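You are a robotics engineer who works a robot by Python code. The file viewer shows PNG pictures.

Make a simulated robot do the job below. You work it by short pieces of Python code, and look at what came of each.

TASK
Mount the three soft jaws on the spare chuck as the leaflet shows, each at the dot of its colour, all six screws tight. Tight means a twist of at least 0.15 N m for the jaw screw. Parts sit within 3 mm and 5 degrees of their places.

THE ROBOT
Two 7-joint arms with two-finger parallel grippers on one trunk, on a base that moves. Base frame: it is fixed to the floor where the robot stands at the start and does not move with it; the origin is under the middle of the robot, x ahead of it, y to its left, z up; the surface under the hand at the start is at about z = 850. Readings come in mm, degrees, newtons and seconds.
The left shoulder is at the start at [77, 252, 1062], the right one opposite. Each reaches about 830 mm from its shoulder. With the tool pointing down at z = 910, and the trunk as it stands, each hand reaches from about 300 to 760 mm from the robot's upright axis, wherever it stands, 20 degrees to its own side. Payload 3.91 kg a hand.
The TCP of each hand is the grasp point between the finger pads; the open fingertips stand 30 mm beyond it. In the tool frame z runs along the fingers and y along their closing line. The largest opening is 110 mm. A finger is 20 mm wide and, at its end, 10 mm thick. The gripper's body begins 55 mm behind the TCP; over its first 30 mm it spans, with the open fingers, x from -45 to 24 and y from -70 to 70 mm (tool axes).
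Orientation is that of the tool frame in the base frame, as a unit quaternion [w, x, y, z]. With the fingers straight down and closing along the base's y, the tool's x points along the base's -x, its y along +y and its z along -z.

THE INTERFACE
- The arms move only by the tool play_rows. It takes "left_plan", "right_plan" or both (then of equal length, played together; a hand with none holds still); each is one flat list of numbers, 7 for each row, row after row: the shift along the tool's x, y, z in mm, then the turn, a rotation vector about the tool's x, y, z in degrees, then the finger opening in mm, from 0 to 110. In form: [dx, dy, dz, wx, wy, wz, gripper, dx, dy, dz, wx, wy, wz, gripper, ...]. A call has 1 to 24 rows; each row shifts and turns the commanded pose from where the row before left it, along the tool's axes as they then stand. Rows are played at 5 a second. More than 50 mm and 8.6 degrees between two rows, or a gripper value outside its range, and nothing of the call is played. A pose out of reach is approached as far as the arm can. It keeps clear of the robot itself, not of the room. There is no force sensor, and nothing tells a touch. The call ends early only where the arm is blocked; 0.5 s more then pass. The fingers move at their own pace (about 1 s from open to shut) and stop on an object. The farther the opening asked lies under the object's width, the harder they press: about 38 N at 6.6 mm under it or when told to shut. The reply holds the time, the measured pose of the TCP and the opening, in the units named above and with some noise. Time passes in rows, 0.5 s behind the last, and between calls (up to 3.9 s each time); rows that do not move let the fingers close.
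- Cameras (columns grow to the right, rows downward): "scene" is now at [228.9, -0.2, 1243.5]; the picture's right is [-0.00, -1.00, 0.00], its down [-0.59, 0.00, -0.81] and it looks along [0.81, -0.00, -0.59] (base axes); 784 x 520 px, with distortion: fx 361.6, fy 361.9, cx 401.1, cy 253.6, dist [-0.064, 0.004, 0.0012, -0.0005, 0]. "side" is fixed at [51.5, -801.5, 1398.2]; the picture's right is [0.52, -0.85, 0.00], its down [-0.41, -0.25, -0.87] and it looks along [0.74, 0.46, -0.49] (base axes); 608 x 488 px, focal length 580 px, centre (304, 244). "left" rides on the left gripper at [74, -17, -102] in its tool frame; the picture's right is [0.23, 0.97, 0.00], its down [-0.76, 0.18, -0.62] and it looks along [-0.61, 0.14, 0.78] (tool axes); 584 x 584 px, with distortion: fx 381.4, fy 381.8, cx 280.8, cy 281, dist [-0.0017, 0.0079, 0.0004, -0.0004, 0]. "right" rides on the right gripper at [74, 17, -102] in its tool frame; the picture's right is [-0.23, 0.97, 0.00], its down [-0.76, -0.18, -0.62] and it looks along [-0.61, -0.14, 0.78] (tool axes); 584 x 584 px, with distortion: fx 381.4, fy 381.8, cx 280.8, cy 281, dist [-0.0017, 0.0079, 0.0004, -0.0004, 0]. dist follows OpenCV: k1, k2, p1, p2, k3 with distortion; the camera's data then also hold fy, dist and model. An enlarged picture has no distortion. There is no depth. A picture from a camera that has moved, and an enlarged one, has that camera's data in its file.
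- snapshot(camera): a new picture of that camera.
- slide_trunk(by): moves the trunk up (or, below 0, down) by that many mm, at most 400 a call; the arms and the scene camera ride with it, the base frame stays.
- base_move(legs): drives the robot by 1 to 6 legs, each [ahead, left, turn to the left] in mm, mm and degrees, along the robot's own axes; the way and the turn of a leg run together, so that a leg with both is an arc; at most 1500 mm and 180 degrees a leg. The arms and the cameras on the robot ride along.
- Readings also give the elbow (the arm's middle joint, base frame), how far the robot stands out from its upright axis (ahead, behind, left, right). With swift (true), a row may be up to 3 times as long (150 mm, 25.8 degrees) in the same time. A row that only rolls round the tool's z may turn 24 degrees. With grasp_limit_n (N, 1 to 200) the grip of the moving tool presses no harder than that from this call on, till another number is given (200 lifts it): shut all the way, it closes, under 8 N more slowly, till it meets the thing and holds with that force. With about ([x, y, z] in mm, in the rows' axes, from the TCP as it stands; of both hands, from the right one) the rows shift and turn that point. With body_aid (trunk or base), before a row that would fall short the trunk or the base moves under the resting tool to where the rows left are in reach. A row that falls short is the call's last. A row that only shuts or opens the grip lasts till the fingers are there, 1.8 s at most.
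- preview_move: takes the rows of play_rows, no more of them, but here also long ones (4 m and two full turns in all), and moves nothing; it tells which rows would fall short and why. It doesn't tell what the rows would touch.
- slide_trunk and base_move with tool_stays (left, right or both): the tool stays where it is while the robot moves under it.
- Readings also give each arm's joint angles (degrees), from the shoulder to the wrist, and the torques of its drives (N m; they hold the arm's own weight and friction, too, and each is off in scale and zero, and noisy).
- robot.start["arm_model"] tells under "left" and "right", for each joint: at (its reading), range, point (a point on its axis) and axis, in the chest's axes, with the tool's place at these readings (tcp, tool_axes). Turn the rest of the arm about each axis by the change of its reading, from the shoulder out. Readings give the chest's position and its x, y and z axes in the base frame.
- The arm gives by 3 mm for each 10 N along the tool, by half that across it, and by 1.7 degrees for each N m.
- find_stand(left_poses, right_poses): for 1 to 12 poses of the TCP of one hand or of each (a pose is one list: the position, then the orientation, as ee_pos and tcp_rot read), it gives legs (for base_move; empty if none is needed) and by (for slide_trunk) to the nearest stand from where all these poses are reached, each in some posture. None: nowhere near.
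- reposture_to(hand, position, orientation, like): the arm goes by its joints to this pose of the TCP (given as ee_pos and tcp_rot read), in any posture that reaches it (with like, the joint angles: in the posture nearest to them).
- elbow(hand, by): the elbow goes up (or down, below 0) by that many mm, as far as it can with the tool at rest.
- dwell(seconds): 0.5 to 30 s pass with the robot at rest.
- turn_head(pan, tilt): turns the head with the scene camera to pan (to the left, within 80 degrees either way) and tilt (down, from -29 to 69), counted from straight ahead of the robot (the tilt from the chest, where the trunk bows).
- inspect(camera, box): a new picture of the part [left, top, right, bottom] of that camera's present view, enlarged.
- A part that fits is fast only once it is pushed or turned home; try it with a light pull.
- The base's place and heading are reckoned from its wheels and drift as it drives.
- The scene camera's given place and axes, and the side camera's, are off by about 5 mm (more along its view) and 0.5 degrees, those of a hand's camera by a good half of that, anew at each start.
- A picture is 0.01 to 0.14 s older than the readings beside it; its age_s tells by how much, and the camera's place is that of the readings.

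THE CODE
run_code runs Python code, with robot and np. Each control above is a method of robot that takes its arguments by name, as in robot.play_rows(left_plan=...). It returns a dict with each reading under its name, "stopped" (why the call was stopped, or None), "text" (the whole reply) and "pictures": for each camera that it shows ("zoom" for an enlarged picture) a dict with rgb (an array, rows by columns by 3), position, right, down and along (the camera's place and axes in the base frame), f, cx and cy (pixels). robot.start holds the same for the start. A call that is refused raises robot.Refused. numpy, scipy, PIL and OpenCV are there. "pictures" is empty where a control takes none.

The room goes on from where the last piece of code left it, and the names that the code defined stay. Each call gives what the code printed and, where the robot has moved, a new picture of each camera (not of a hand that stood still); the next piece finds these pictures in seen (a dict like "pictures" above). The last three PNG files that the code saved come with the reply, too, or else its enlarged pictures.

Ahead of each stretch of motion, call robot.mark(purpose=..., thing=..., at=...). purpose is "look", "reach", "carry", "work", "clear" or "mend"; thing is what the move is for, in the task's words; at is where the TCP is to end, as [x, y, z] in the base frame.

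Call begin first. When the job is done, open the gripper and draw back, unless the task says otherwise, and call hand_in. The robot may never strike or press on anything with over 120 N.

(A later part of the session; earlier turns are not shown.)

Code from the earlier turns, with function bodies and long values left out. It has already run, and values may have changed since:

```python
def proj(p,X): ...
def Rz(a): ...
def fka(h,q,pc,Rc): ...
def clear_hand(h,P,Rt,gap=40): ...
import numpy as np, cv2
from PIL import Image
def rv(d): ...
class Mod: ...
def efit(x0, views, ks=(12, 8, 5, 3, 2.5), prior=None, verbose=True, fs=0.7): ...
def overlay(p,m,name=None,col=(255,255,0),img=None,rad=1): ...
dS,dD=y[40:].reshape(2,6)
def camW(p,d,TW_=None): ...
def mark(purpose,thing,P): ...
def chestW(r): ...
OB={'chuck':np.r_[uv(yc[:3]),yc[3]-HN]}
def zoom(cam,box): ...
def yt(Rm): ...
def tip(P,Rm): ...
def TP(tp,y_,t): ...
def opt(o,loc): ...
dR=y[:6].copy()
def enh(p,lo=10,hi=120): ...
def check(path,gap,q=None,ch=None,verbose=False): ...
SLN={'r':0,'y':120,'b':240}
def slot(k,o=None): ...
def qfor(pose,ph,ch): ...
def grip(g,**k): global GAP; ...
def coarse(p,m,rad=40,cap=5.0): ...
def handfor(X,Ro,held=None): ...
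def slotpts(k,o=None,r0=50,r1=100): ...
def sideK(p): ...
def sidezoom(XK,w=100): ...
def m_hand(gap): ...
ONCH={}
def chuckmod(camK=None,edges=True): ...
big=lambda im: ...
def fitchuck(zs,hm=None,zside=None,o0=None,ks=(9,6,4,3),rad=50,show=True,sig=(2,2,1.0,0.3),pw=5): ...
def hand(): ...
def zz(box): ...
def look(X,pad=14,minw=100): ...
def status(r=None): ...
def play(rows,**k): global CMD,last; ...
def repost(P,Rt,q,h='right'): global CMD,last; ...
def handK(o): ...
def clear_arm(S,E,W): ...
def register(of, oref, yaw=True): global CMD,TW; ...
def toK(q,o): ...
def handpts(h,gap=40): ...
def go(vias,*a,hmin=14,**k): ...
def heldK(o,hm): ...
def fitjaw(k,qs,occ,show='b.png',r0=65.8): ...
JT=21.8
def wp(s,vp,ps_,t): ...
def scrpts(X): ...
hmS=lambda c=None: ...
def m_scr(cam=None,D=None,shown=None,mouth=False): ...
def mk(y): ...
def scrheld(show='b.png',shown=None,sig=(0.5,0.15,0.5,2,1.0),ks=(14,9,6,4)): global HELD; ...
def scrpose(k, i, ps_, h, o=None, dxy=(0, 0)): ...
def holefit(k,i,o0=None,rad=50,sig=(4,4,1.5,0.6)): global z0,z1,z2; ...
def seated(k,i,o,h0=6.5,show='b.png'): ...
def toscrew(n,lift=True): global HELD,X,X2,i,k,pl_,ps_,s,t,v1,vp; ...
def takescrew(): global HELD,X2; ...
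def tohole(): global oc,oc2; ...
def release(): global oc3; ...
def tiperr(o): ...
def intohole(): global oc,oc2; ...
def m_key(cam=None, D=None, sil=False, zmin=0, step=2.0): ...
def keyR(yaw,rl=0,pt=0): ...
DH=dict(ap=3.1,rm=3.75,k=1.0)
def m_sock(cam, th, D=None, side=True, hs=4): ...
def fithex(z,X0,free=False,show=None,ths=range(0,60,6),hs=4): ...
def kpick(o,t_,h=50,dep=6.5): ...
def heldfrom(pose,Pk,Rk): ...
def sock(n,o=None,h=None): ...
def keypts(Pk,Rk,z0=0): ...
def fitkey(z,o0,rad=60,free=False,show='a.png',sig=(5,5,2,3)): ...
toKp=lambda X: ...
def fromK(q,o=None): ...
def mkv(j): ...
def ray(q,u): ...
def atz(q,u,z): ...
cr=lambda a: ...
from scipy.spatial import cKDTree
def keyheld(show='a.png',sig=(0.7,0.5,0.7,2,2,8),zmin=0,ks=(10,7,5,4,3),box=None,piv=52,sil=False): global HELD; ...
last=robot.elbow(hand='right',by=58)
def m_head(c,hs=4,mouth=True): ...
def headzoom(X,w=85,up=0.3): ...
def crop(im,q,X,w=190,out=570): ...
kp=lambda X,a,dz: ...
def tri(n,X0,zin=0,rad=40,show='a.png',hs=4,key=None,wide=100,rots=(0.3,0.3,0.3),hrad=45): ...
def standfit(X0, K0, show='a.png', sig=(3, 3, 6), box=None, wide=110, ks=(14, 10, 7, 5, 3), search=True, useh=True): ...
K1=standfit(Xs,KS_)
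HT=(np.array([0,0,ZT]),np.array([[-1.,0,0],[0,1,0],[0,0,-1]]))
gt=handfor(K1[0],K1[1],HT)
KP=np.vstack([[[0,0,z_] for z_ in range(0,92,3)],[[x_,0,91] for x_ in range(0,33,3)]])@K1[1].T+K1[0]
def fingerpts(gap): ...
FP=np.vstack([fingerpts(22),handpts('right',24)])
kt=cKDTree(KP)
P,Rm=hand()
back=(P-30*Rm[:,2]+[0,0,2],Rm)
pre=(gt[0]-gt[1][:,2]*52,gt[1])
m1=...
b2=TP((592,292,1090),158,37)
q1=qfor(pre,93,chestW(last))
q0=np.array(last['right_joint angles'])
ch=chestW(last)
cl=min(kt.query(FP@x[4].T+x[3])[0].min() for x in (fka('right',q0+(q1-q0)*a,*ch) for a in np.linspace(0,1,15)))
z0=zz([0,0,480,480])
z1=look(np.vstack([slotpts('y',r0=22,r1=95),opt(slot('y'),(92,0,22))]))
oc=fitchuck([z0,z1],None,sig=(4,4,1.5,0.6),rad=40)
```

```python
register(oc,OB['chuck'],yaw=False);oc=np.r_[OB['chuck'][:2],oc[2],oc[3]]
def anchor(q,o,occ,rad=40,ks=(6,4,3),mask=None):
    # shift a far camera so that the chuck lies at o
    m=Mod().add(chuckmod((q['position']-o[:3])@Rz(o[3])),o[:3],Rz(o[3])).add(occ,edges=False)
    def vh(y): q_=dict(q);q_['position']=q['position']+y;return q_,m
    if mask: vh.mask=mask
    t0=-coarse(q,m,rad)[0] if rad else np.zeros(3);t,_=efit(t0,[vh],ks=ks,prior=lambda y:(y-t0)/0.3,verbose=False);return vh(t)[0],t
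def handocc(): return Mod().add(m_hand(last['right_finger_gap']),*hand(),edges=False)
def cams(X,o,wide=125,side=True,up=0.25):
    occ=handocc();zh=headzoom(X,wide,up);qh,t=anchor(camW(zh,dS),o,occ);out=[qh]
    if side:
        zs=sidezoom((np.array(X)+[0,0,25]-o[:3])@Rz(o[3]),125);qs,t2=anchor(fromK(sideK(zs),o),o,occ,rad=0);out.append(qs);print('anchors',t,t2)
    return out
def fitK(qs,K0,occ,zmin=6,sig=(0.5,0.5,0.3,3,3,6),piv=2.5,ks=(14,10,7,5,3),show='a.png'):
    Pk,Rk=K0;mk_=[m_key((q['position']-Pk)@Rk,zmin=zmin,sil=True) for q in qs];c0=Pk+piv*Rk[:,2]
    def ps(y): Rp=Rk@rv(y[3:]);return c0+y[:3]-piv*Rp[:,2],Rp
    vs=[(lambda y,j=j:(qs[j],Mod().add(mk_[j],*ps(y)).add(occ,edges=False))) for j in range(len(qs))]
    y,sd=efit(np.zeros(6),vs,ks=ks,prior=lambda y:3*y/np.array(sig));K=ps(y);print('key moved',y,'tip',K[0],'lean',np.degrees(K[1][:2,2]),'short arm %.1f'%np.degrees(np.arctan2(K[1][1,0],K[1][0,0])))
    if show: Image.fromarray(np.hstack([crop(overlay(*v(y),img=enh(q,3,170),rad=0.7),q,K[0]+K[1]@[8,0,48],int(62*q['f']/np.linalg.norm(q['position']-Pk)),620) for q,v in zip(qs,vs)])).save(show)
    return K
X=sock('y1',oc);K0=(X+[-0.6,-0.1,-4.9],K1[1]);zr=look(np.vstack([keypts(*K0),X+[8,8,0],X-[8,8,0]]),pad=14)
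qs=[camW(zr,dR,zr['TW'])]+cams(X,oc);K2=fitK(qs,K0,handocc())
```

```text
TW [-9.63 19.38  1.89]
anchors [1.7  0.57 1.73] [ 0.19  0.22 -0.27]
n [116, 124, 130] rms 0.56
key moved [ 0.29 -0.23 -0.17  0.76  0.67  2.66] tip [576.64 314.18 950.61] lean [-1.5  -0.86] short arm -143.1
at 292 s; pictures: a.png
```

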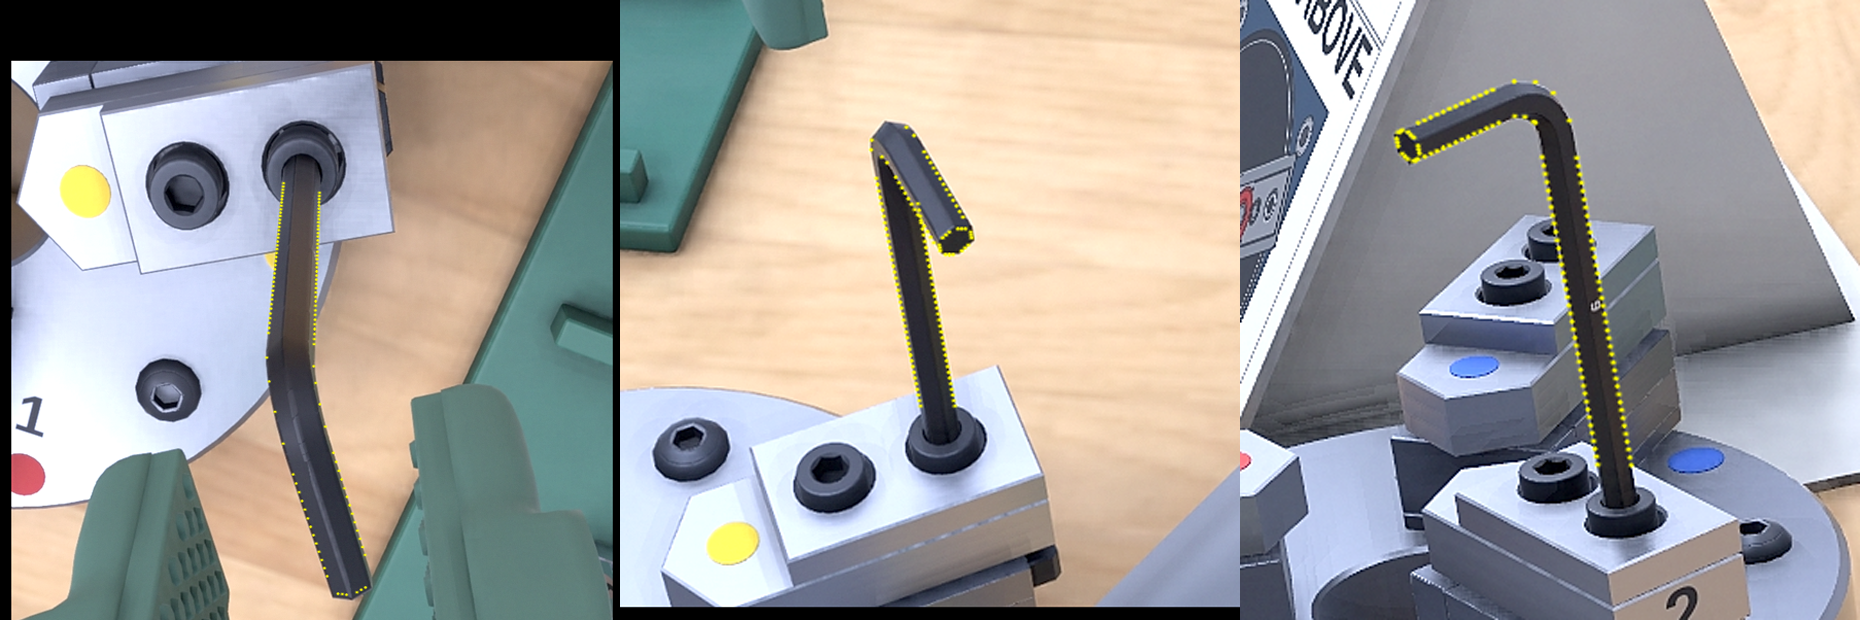

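```python
gt=handfor(K2[0],K2[1],HT)
go([(gt[0]-gt[1][:,2]*25,gt[1]),gt],v=18,vend=4,pre=False)
def chuckH(o0,hm=None,rad=15,k_='y',sig=(2,2,1.0,0.4),show=False):
    z0=zz([0,0,480,480]);z1=look(np.vstack([slotpts(k_,o0,r0=22,r1=95),opt(slot(k_,o0),(92,0,22))]));return fitchuck([z0,z1],hm,o0=o0,sig=sig,rad=rad,show=show)
oc2=chuckH(oc);K0=(K2[0]+oc2[:3]-oc[:3],K2[1]);X=sock('y1',oc2)
zr=look(np.vstack([keypts(*K0),X+[8,8,0],X-[8,8,0]]),pad=14);qs=[camW(zr,dR,zr['TW'])]+cams(X,oc2);K3=fitK(qs,K0,handocc(),sig=(0.5,0.5,0.3,1,1,1))
Hk=heldfrom(hand(),*K3);print('tip in hand',Hk[0],'bend in hand',Hk[0]+82*Hk[1][:,2],'short end',Hk[0]+Hk[1]@[32,0,91])
```

```text
t 293.7 tip [ 574.7  313.1 1023.6] ytr [-143.1   -1.7    0.2] gap 23.9 q [95, 65, -85, 117, 87, -91, -104] phi 92 clr 159/146 read-cmd [-0.4  0.8  0.3] [ 0.2  0.2 -0.4] 
n [981, 335] rms 0.64
chuck [537.05 379.35 928.23 180.88   0.06  -0.15] shift [-0.45 -1.15 -0.25  0.37  0.06 -0.15] sd [0.02 0.01 0.05 0.01 0.02 0.02]
anchors [ 1.58 -0.35  1.2 ] [ 0.19  0.23 -0.27]
n [112, 124, 120] rms 0.76
key moved [ 0.44  0.38 -0.21  0.3  -0.09  0.14] tip [576.63 313.39 950.15] lean [-1.6  -0.57] short arm -143.0
tip in hand [ -0.49   0.62 103.45] bend in hand [-0.36  0.19 21.45] short end [-32.35   0.22  12.4 ]
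at 294 s; pictures: scene, right, side, a.png
```

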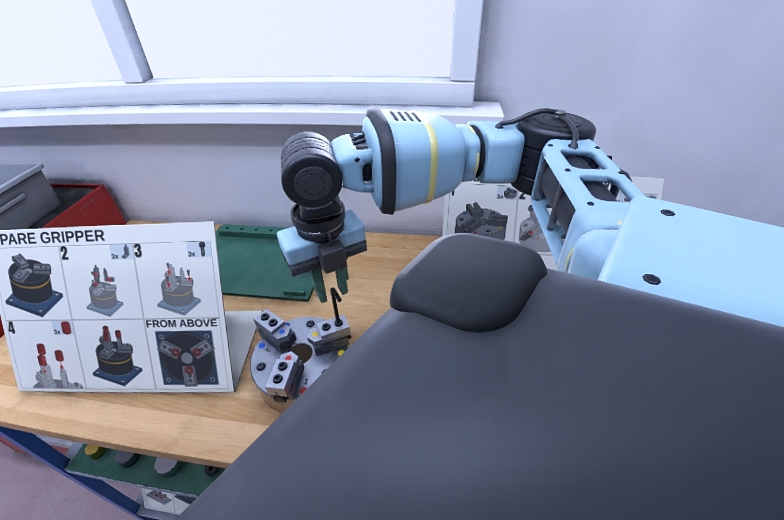

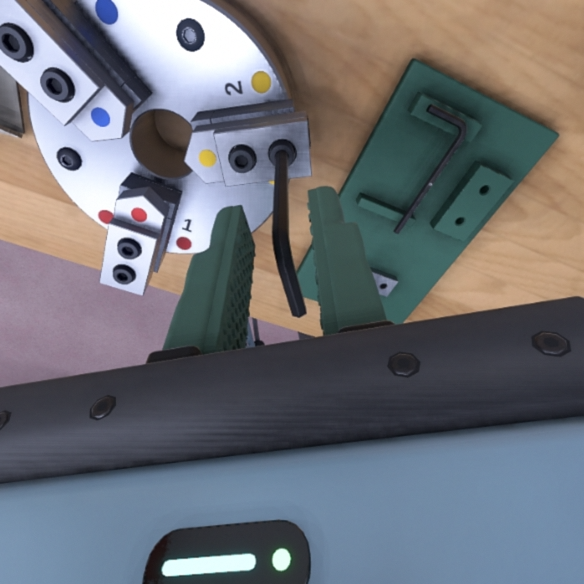

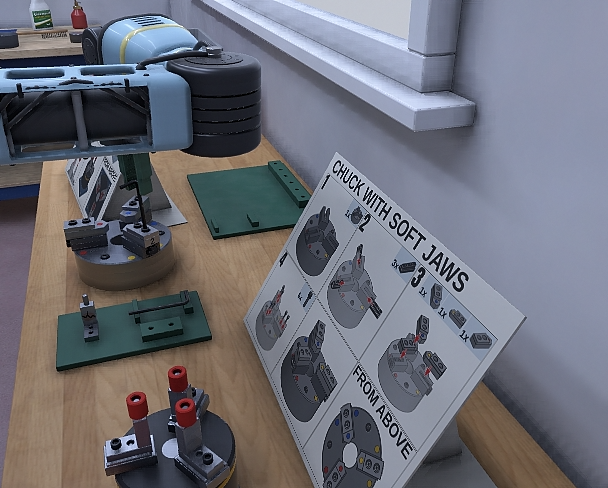

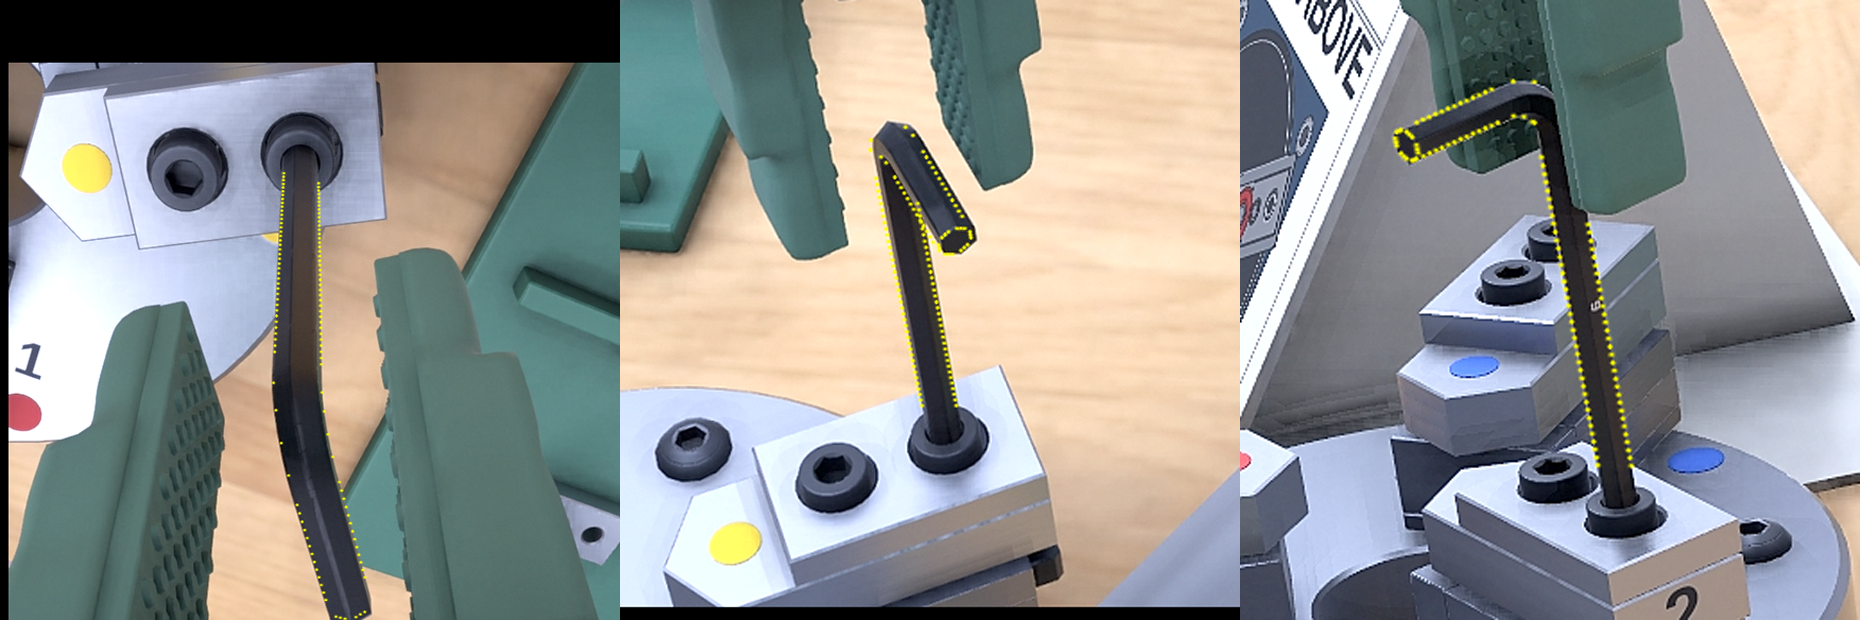

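```python
HT=(np.array([0,0,103.4]),HT[1]);go([handfor(K3[0],K3[1],HT)],v=2,vend=2,pre=False,quiet=True)
grip(0,grasp_limit_n=200);HELD=HT;status()
# the head camera in the chuck's frame, once and for all (base and head now stay still)
def calhead():
    global QH0
    zh=zoom('scene',[235,285,375,415]);q0=toK(camW(zh,dS),oc2);occ=heldK(oc2,lambda c:m_key());m=Mod().add(chuckmod(q0['position'])).add(occ,edges=False)
    def vh(y):
        q=dict(q0);q['position']=q0['position']+y[:3];A=rv(y[3:])
        for k_ in ('right','down','along'): q[k_]=A@q[k_]
        q['position']=A@q['position'];return q,m
    vh.mask=lambda u:u[:,1]<(zh['rgb'].shape[0]*0.98-(u[:,0]-zh['rgb'].shape[1]*0.36)*1.2)
    t0=np.r_[-coarse(q0,m,30)[0],0,0,0];y,sd=efit(t0,[vh],ks=(6,4,3),prior=lambda y:(y-t0)/[2,2,2,.3,.3,.3]);print(y,sd);overlay(*vh(y),'b.png');return y,vh(y)[0]
yh,qh=calhead()
zr=look(np.vstack([keypts(*K3),X+[8,8,0],X-[8,8,0]]),pad=14);Image.fromarray(big(enh(zr,3,170))).save('a.png');print(last['right_joint torques'],last["right joints allow a turn about the tool's z of"])
```

```text
gap 5.6
t 294.8 tip [ 574.6  312.7 1023.5] ytr [-143.    -1.6    0.5] gap 5.6 q [95, 65, -85, 117, 86, -92, -104] phi 92 clr 159/145 read-cmd [-0.5  0.2  0.3] [ 0.  -0.3  0.1] 
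n [904] rms 0.51
[-2.19  0.3   0.06 -0.04  0.18  0.08] [0.08 0.06 0.13 0.02 0.02 0.01]
[17.01, 0.97, 6.34, -0.37, -0.15, -0.04, -0.07] [270.0, -60.0]
at 295 s; pictures: scene, right, side, b.png, a.png
```

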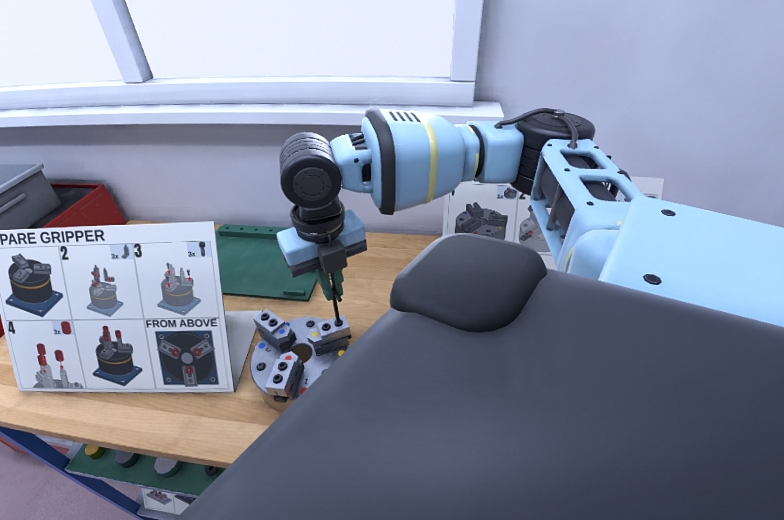

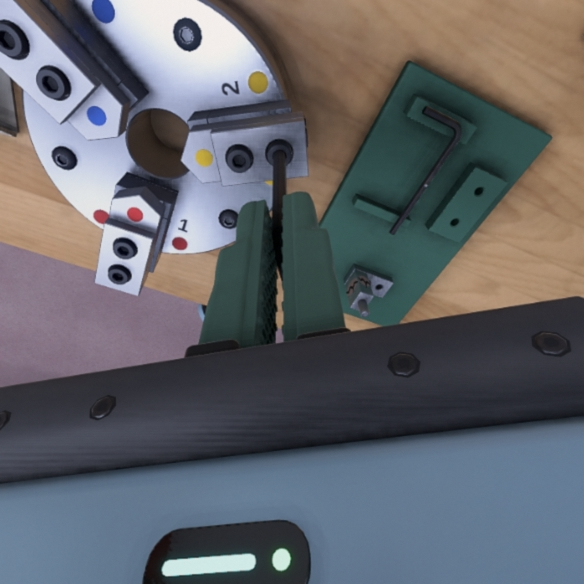

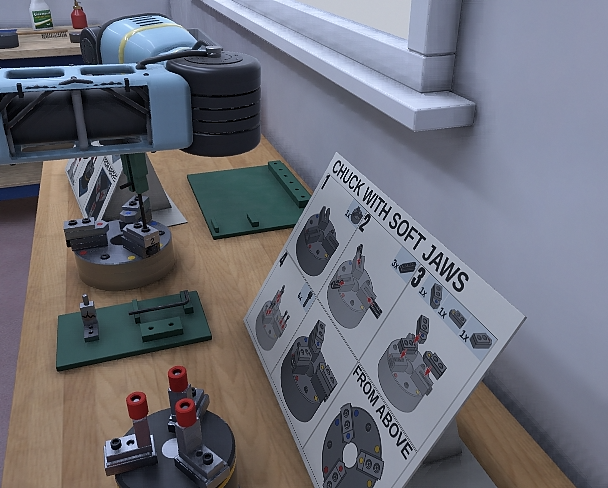

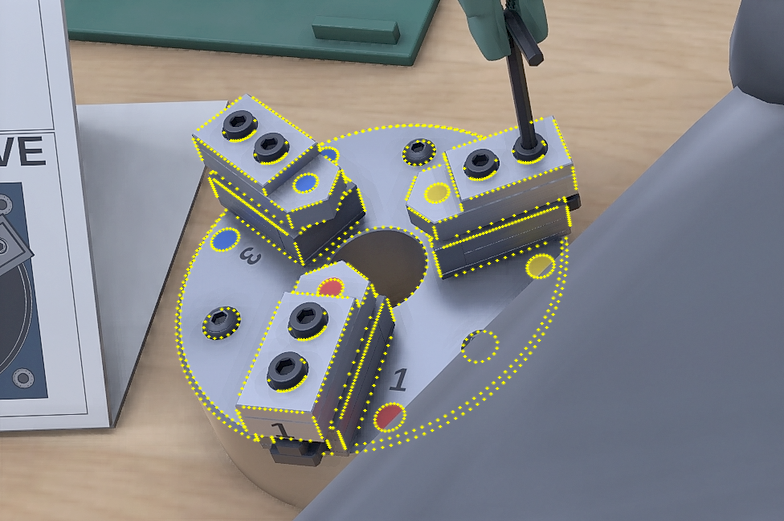

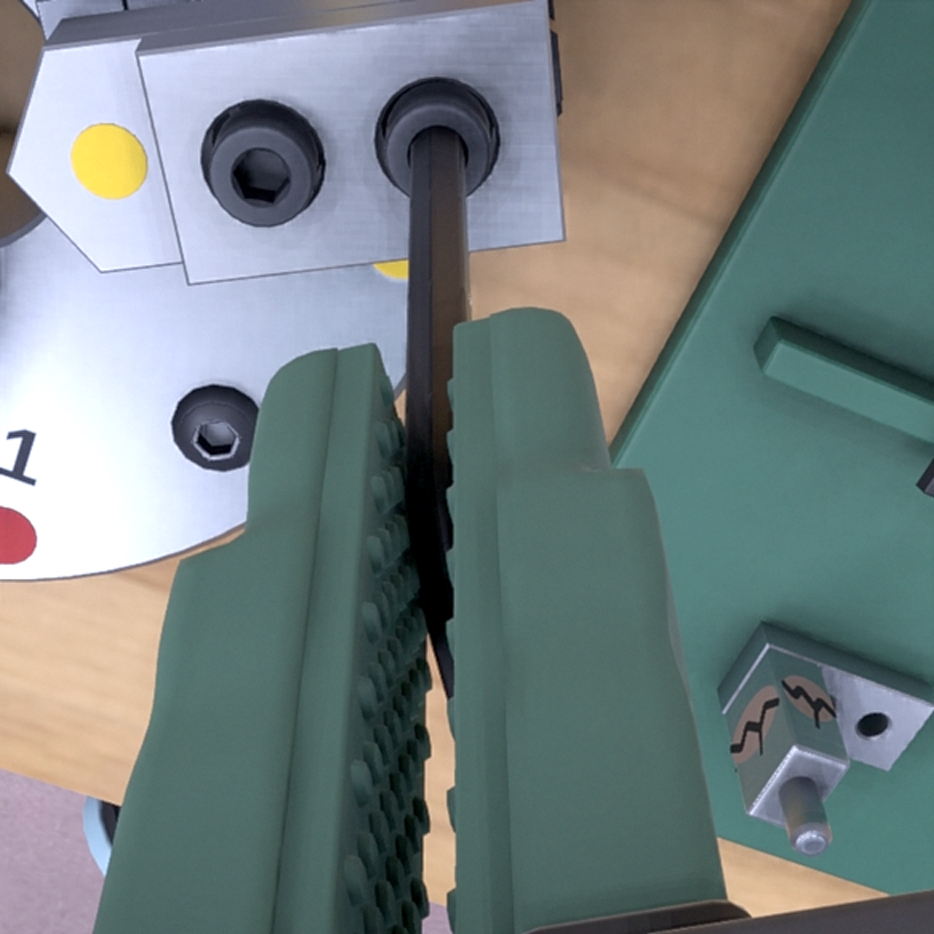

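```python
QH0={k_:qh[k_] for k_ in ('position','right','down','along')};_full=robot.snapshot(camera='scene')['pictures']['scene'];_full.update(QH0)
def headK(XK,w=100,up=0.15):
    u=proj(_full,np.array(XK,float)[None]).reshape(-1);h=w*520/784;z=zoom('scene',[u[0]-w/2,u[1]-h*(0.5+up),u[0]+w/2,u[1]+h*(0.5-up)]);z.update(QH0);return z
_sq=sideK(sidezoom([0,0,0],125));_sq2,tS=anchor(_sq,np.zeros(4),heldK(oc2,lambda c:m_key()),rad=0);print(tS)
def sideKz(XK,w=100): q=sideK(sidezoom(np.array(XK)+[0,0,15],w));q['position']=q['position']+tS;return q
def holeK(n): j=ONCH['j'+n[0]][1];return j[:3]*[1,1,0]+Rz(j[3])@[11-22*int(n[1]),0,JT]
def toKpose(P,Rm,o=None): o=oc2 if o is None else o;A=Rz(o[3]).T;return A@(P-o[:3]),A@Rm
def keyK(o=None): P,Rm=hand();return toKpose(P+Rm@HELD[0],Rm@HELD[1],o)
SH={}
def m_head2(c,h):
    m=Mod();a=np.degrees(np.arctan2(c[1],c[0]));m.circ((0,0,-0.18),6.32,20,'top',a+95,a+265+170/20);m.circ((0,0,0),DH['rm'],10,'mouth',a-70,a+70+14)
    if h>2.2:
        for g in (1,-1): b=np.radians(a)+g*np.arccos(6.5/np.hypot(*c[:2]));e=6.5*np.array([np.cos(b),np.sin(b)]);m.seg((*e,-0.8),(*e,-h+0.8),4)
    return m
def headfit(n,h0,qs=None,occ=None,sig=(0.4,0.4,1.0),xy=None,ks=(6,4,3)):
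    H=holeK(n);qs=qs or [headK(H),sideKz(H)];occ=occ or heldK(oc2,lambda c:m_key());X0=H+[0,0,h0]
    if xy is not None: X0[:2]=xy
    ms=[m_head2(q['position']-X0,h0) for q in qs];vs=[(lambda y,q=q,m=m:(q,Mod().add(m,X0+y).add(occ,edges=False))) for q,m in zip(qs,ms)]
    y,sd=efit(np.zeros(3),vs,ks=ks,prior=lambda y:y/np.array(sig),verbose=False);X=X0+y;sl=X@Rz(SLN[n[0]]);print(n,'r %.2f lat %.2f  proud %.2f'%(sl[0],sl[1],X[2]-JT),'sd',sd)
    headfit.ims=[crop(overlay(*v(y),img=enh(q,3,170),rad=0.5),q,X,int(13*q['f']/np.linalg.norm(q['position']-X)),300) for q,v in zip(qs,vs)];return X
ims=[]
for n in ('y1','y0','r1','r0','b1','b0'): SH[n]=headfit(n,4.8);ims.append(np.vstack(headfit.ims))
Image.fromarray(np.hstack(ims)).save('a.png')
```

```text
[-0.17 -0.16 -0.25]
y1 r 77.32 lat -0.12  proud 4.61 sd [0.03 0.04 0.04]
y0 r 55.32 lat -0.21  proud 4.64 sd [0.03 0.04 0.04]
r1 r 76.76 lat 0.00  proud 4.50 sd [0.03 0.04 0.04]
r0 r 54.69 lat -0.08  proud 4.50 sd [0.03 0.04 0.04]
b1 r 77.16 lat -0.21  proud 4.54 sd [0.04 0.05 0.05]
b0 r 54.88 lat -0.01  proud 4.65 sd [0.03 0.04 0.04]
at 295 s; pictures: a.png
```

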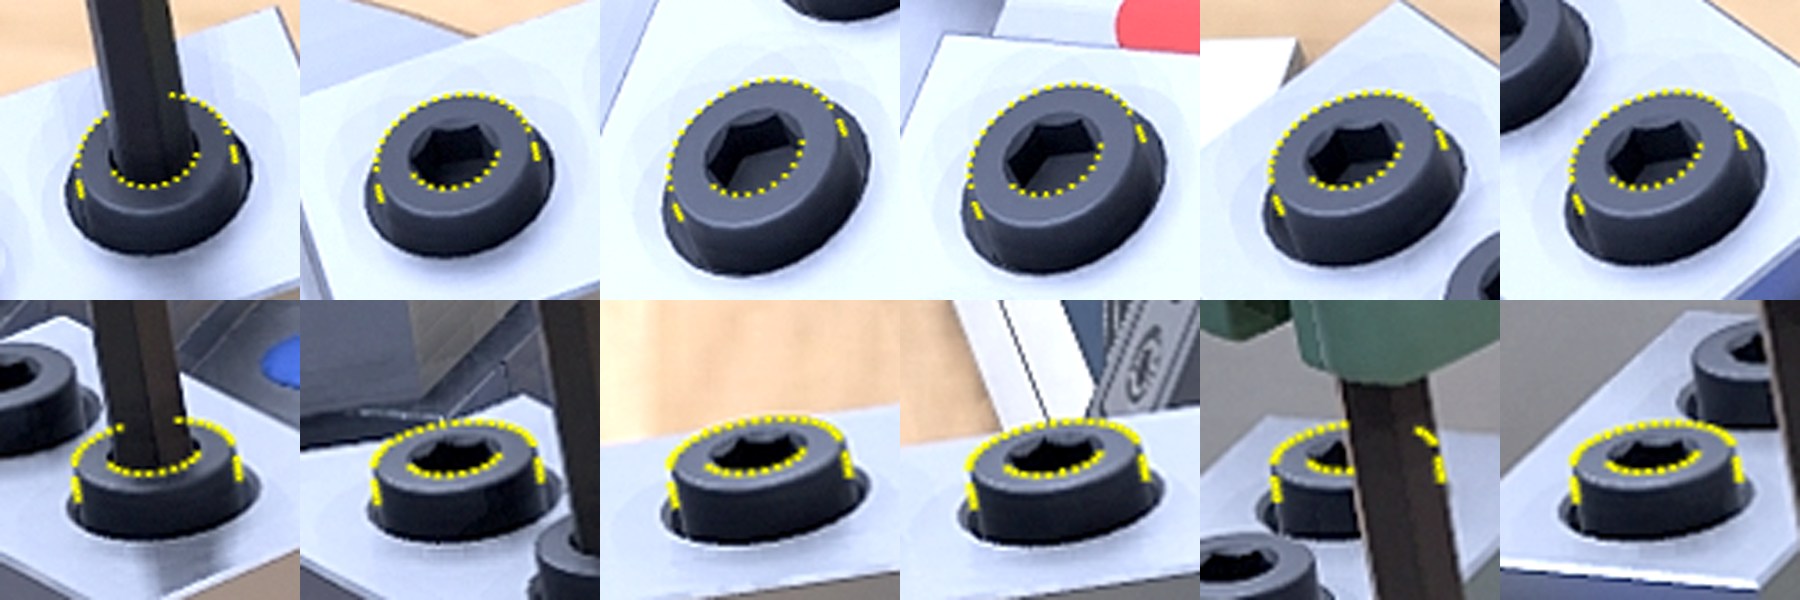

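```python
GAP=0
def keyfitK(n,qs=None,zmin=6,show=None,sig=(1,1,0.5,0.7,0.7,3),K0=None):
    H=holeK(n);qs=qs or [headK(H,120,0.3),sideKz(H+[0,0,25],125)];K0=K0 or keyK();occ=handK(oc2);Pk,Rk=K0
    mk_=[m_key((q['position']-Pk)@Rk,zmin=zmin,sil=True) for q in qs]
    ps=lambda y:(Pk+y[:3],rv(y[3:])@Rk);vs=[(lambda y,q=q,m=m:(q,Mod().add(m,*ps(y)).add(occ,edges=False))) for q,m in zip(qs,mk_)]
    y,sd=efit(np.zeros(6),vs,ks=(10,7,5,3),prior=lambda y:y/np.array(sig),verbose=False);K=ps(y);print('key vs commanded',y,'| tip - head',K[0]-SH[n],'lean',np.degrees(K[1][:2,2]))
    keyfitK.ims=[crop(overlay(*v(y),img=enh(q,3,170),rad=0.5),q,K[0]+K[1]@[0,0,45],int(62*q['f']/np.linalg.norm(q['position']-Pk)),600) for q,v in zip(qs,vs)];return K,y
def keyW(XK,a): return handfor(opt(oc2,XK),Rz(a))
def roll(angs,dz=0.,**k):
    if not play([np.r_[0,0,dz,0,0,a,0] for a in angs],**k): raise RuntimeError('stopped')
def psi(): return yt(hand()[1])[0]
def state(n,h0=None,show='a.png'):
    K,y=keyfitK(n);SH[n]=headfit(n,SH[n][2]-JT if h0 is None else h0,occ=Mod().add(m_key(),*K,edges=False).add(handK(oc2),edges=False))
    print('q7 %.0f'%last['right_joint angles'][6],'torque7',last['right_joint torques'][6],'gap',last['right_finger_gap'],'psi %.1f'%psi(),'t',last['clock'])
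    if show: Image.fromarray(np.hstack(keyfitK.ims+[np.vstack(headfit.ims)])).save(show)
    return K,y
K,y=keyfitK('y1')
mark('work','jaw screw',hand()[0])
P,Rm=hand();tipW=P+Rm@HELD[0];go([handfor(tipW-[0,0,1.2],Rz(psi()))],v=4,w=3,vend=3,pre=False,quiet=True)
roll([12,24,24,24,24,12]);state('y1')
```

```text
key vs commanded [-0.34  0.38 -0.11 -0.56 -0.06 -0.54] | tip - head [-0.35 -0.08 -4.6 ] lean [1.56 1.09]
key vs commanded [-0.16 -0.15  0.61 -0.08 -0.28  0.2 ] | tip - head [-0.17 -0.61 -5.08] lean [-0.28  0.07]
y1 r 76.73 lat 0.46  proud 4.08 sd [0.03 0.04 0.04]
q7 14 torque7 -0.03 gap 5.6 psi 97.0 t 297.0
at 297 s; pictures: scene, right, side, a.png
```

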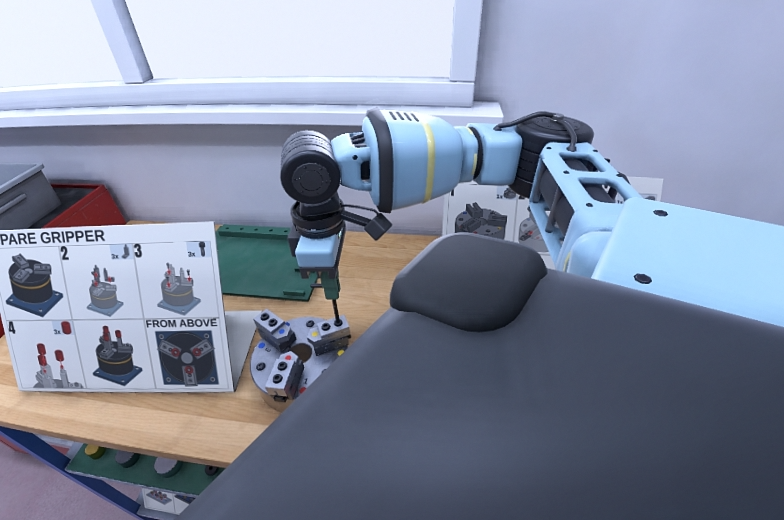

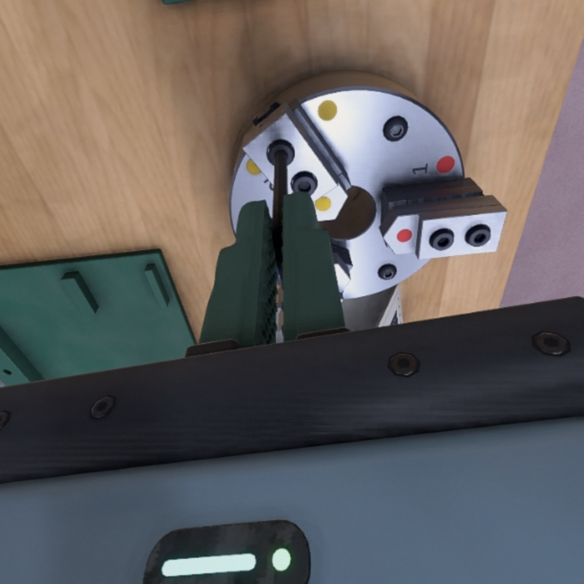

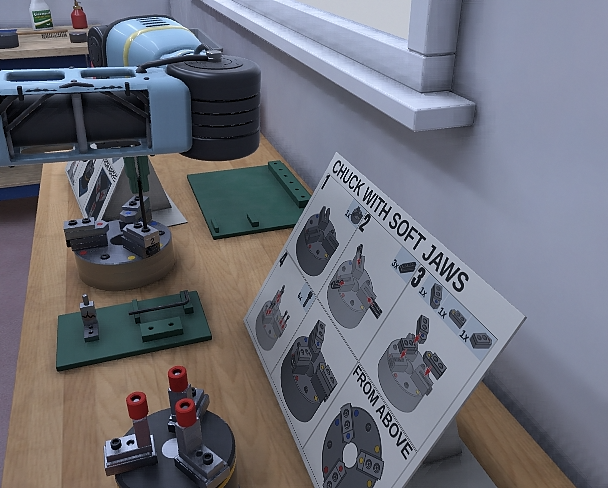

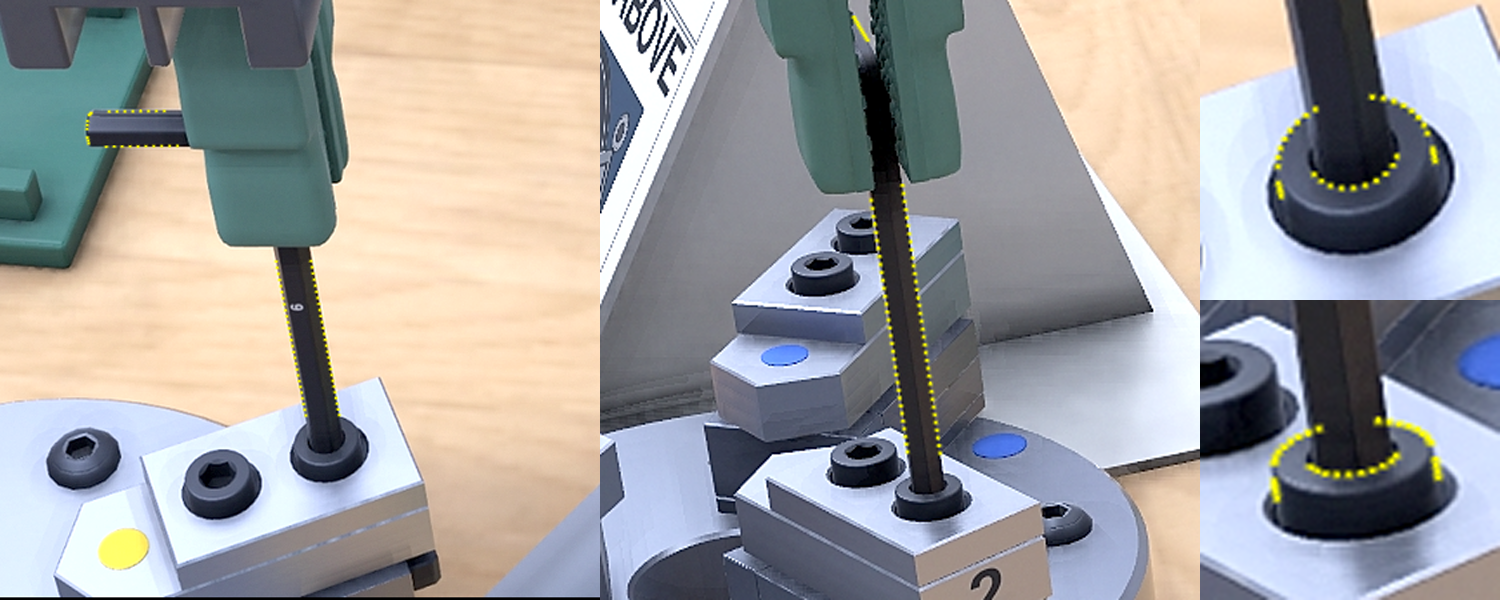

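```python
TURN={'y1':120}
roll([12,24,24,24,24,24,12]);TURN['y1']+=144;state('y1',3.6)
```

```text
key vs commanded [-0.33 -0.55 -0.18 -0.24 -0.23  0.01] | tip - head [-0.13 -0.21 -5.35] lean [-0.23  0.24]
y1 r 77.01 lat 0.94  proud 3.22 sd [0.03 0.03 0.04]
q7 158 torque7 -0.03 gap 5.6 psi -47.0 t 298.9
at 299 s; pictures: scene, right, side, a.png
```

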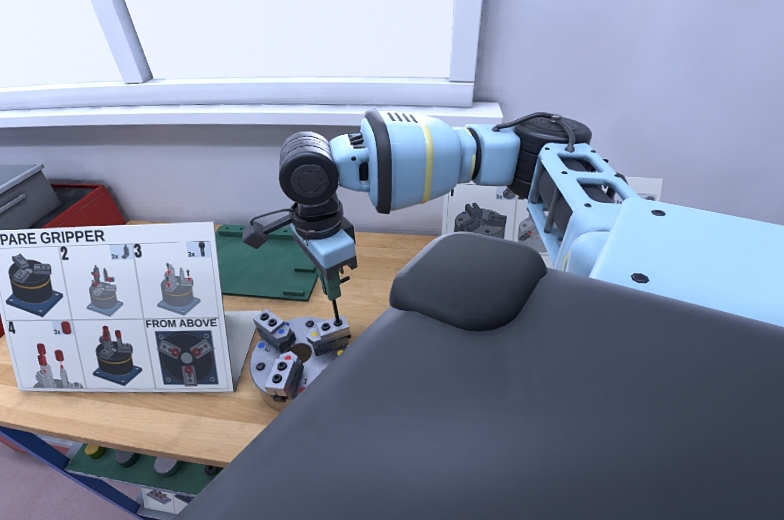

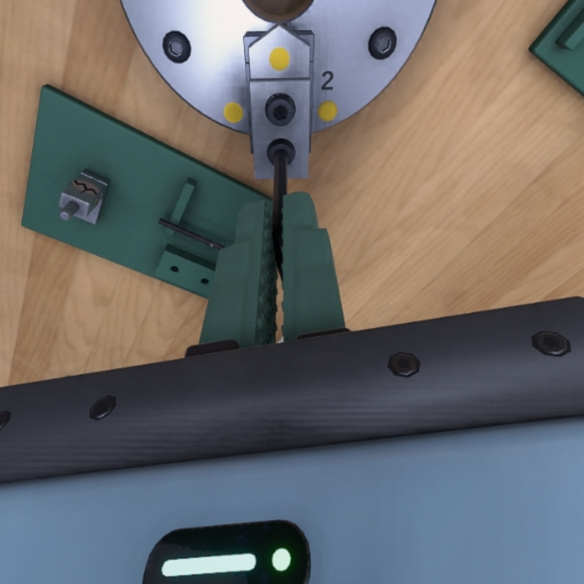

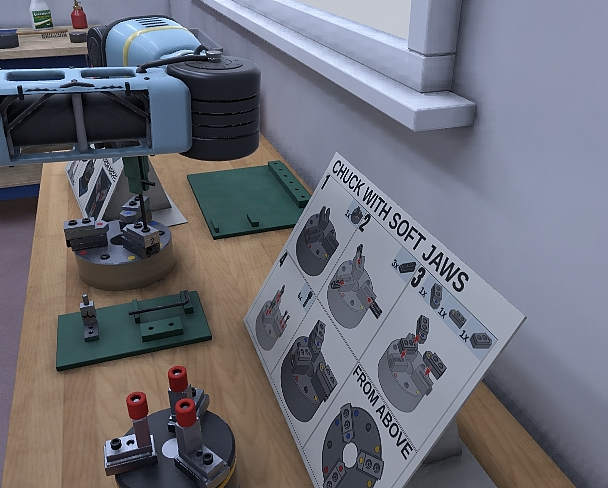

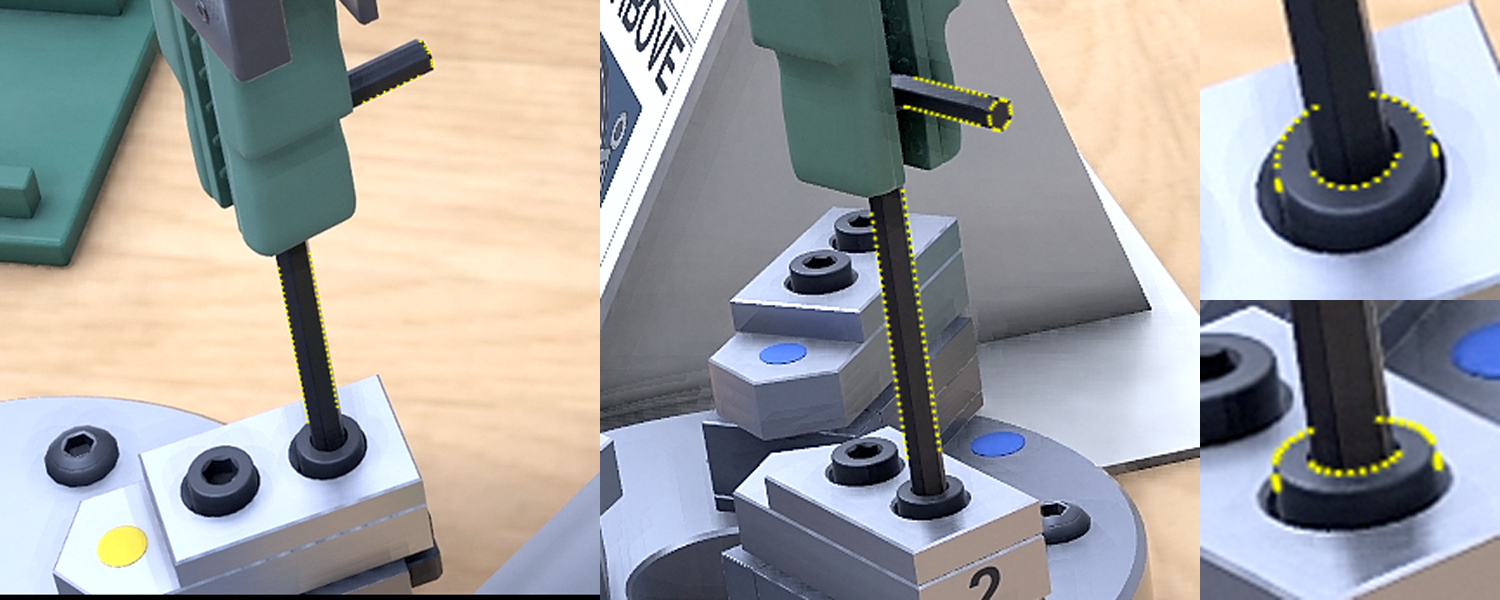

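```python
def anchorH(q,occ):
    m=Mod().add(chuckmod(q['position'],edges=False)).add(occ,edges=False)
    def vh(y): q_=dict(q);q_['position']=q['position']+y;return q_,m
    def mask(u):
        # leave out what the chest hides
        x=(u[:,0]-q['cx'])/q['f'];y=(u[:,1]-q['cy'])/q['f'];return (y-CH_[0][1])*(CH_[1][0]-CH_[0][0])-(x-CH_[0][0])*(CH_[1][1]-CH_[0][1])<-0.0005
    vh.mask=mask;t,_=efit(np.zeros(3),[vh],ks=(8,5,3),prior=lambda y:y/0.3,verbose=False);return vh(t)[0],t,vh
CH_=[((u-qh['cx'])/qh['f'],(v-qh['cy'])/qh['f']) for u,v in ((297,520),(735,92))]
K,y=keyfitK('y1');occ=Mod().add(m_key(),*K,edges=False).add(handK(oc2),edges=False)
qw=headK([0,0,0],130,0.0);qw2,t,vh=anchorH(qw,occ);print('head anchor',t);overlay(*vh(t),'b.png')
qs_=sideKz([0,0,0],125);qs2,t2=anchor(qs_,np.zeros(4),occ,rad=0);print('side anchor',t2)
qy=headK(holeK('y1'));qy['position']=qy['position']+t;qs=[qy,sideKz(holeK('y1'))]
for n in ('y1','y0'): headfit(n,SH[n][2]-JT,qs,occ)
y=fitjaw('y',qs,occ,show='a.png',r0=66)
```

```text
key vs commanded [-0.33 -0.55 -0.19 -0.24 -0.23 -0.01] | tip - head [ 0.43 -0.21 -4.49] lean [-0.23  0.24]
head anchor [0.28 1.03 0.24]
side anchor [ 0.03 -0.14 -0.09]
y1 r 77.75 lat 0.32  proud 3.55 sd [0.03 0.04 0.04]
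y0 r 55.78 lat 0.40  proud 4.47 sd [0.03 0.04 0.04]
n [169, 150] rms 0.54
jaw y [66.28  0.34  0.49  0.04]
at 299 s; pictures: b.png, a.png
```

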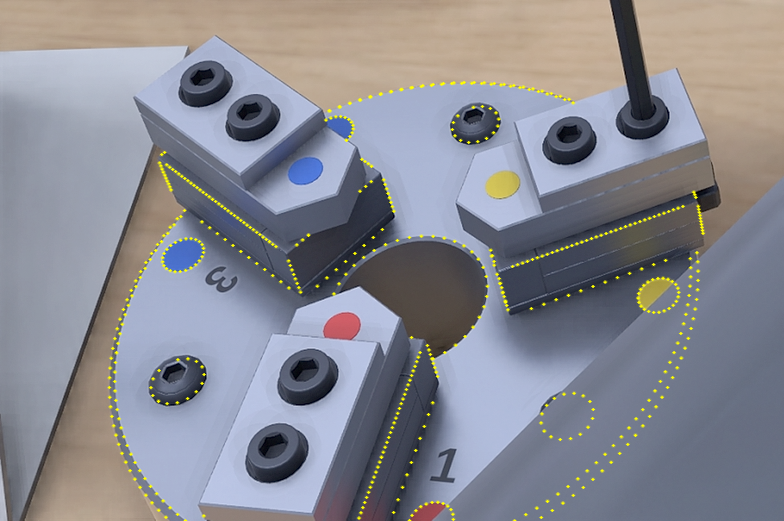

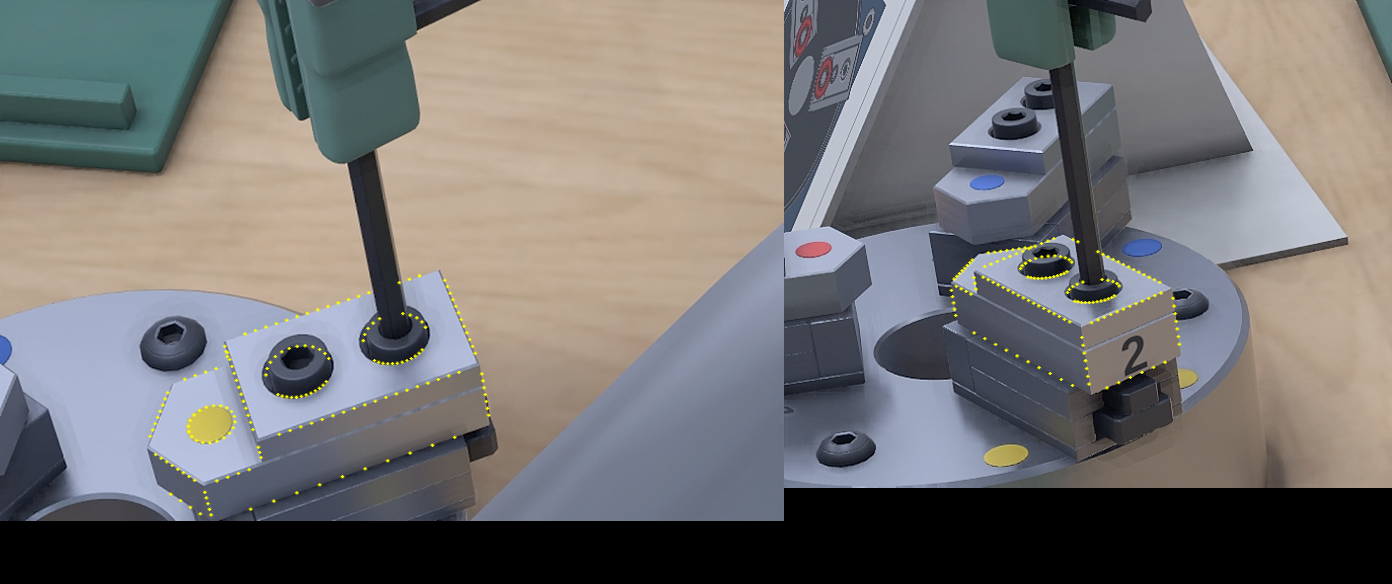

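```python
def state(n,h0=None,show='a.png',zmin=6,head=True):
    H=holeK(n);K0=keyK();occ=Mod().add(m_key(),*K0,edges=False).add(handK(oc2),edges=False)
    qw=headK([0,0,0],130,0.0);qw['position']=qw['position']+state.t;_,t,_=anchorH(qw,occ);state.t=state.t+t
    def hk(*a): q=headK(*a);q['position']=q['position']+state.t;return q
    K,y=keyfitK(n,[hk(H,120,0.3),sideKz(H+[0,0,25],125)],zmin=zmin);occ=Mod().add(m_key(),*K,edges=False).add(handK(oc2),edges=False)
    if head: SH[n]=headfit(n,SH[n][2]-JT if h0 is None else h0,[hk(H),sideKz(H)],occ,xy=SH[n][:2])
    print('   tip - head',K[0]-SH[n],'anchor',state.t,'q7 %.0f'%last['right_joint angles'][6],'torque7',last['right_joint torques'][6],'gap',last['right_finger_gap'],'psi %.1f'%psi(),'t',last['clock'])
    if show: Image.fromarray(np.hstack(keyfitK.ims+[np.vstack(headfit.ims)])).save(show)
    return K,y
state.t=np.array([0.28,1.03,0.24]);SH['y1']=Rz(SLN['y'])@[77.75,0.32,JT+3.55]
state('y1',show=None)
def rows_(L): 
    if not play([np.r_[0,0,dz,0,0,a,0] for dz,a in L]): raise RuntimeError('stopped')
rows_([(-3.5,-7),(-4.5,0)]);K,y=state('y1',zmin=0,show='b.png')
assert K[0][2]-SH['y1'][2]>1.5
rows_([(0,-a) for a in [12]+[23]*12+[12]]);K,y=state('y1',zmin=0)
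```

```text
key vs commanded [-0.32  0.45  0.16 -0.21 -0.19 -0.16] | tip - head [ 0.27 -0.16 -4.47] lean [-0.19  0.21]
y1 r 77.82 lat 0.26  proud 3.60 sd [0.03 0.03 0.04]
   tip - head [ 0.25 -0.26 -4.52] anchor [0.46 1.17 0.48] q7 158 torque7 -0.03 gap 5.6 psi -47.0 t 298.9
key vs commanded [-0.38  0.63 -0.37 -0.04 -0.26 -0.38] | tip - head [ 0.19 -0.08  2.95] lean [-0.26  0.04]
y1 r 77.92 lat 0.19  proud 3.66 sd [0.03 0.04 0.04]
   tip - head [ 0.18 -0.19  2.89] anchor [0.56 1.28 0.64] q7 151 torque7 -0.04 gap 5.6 psi -40.0 t 299.8
key vs commanded [-0.18  0.86 -0.65 -0.11 -0.18 -0.02] | tip - head [0.38 0.03 2.6 ] lean [-0.18  0.11]
y1 r 78.15 lat 0.05  proud 3.81 sd [0.03 0.04 0.04]
   tip - head [ 0.38 -0.24  2.45] anchor [ 0.19 -0.32  0.09] q7 -149 torque7 -0.01 gap 5.6 psi -100.0 t 303.1
at 303 s; pictures: scene, right, side, b.png, a.png
```

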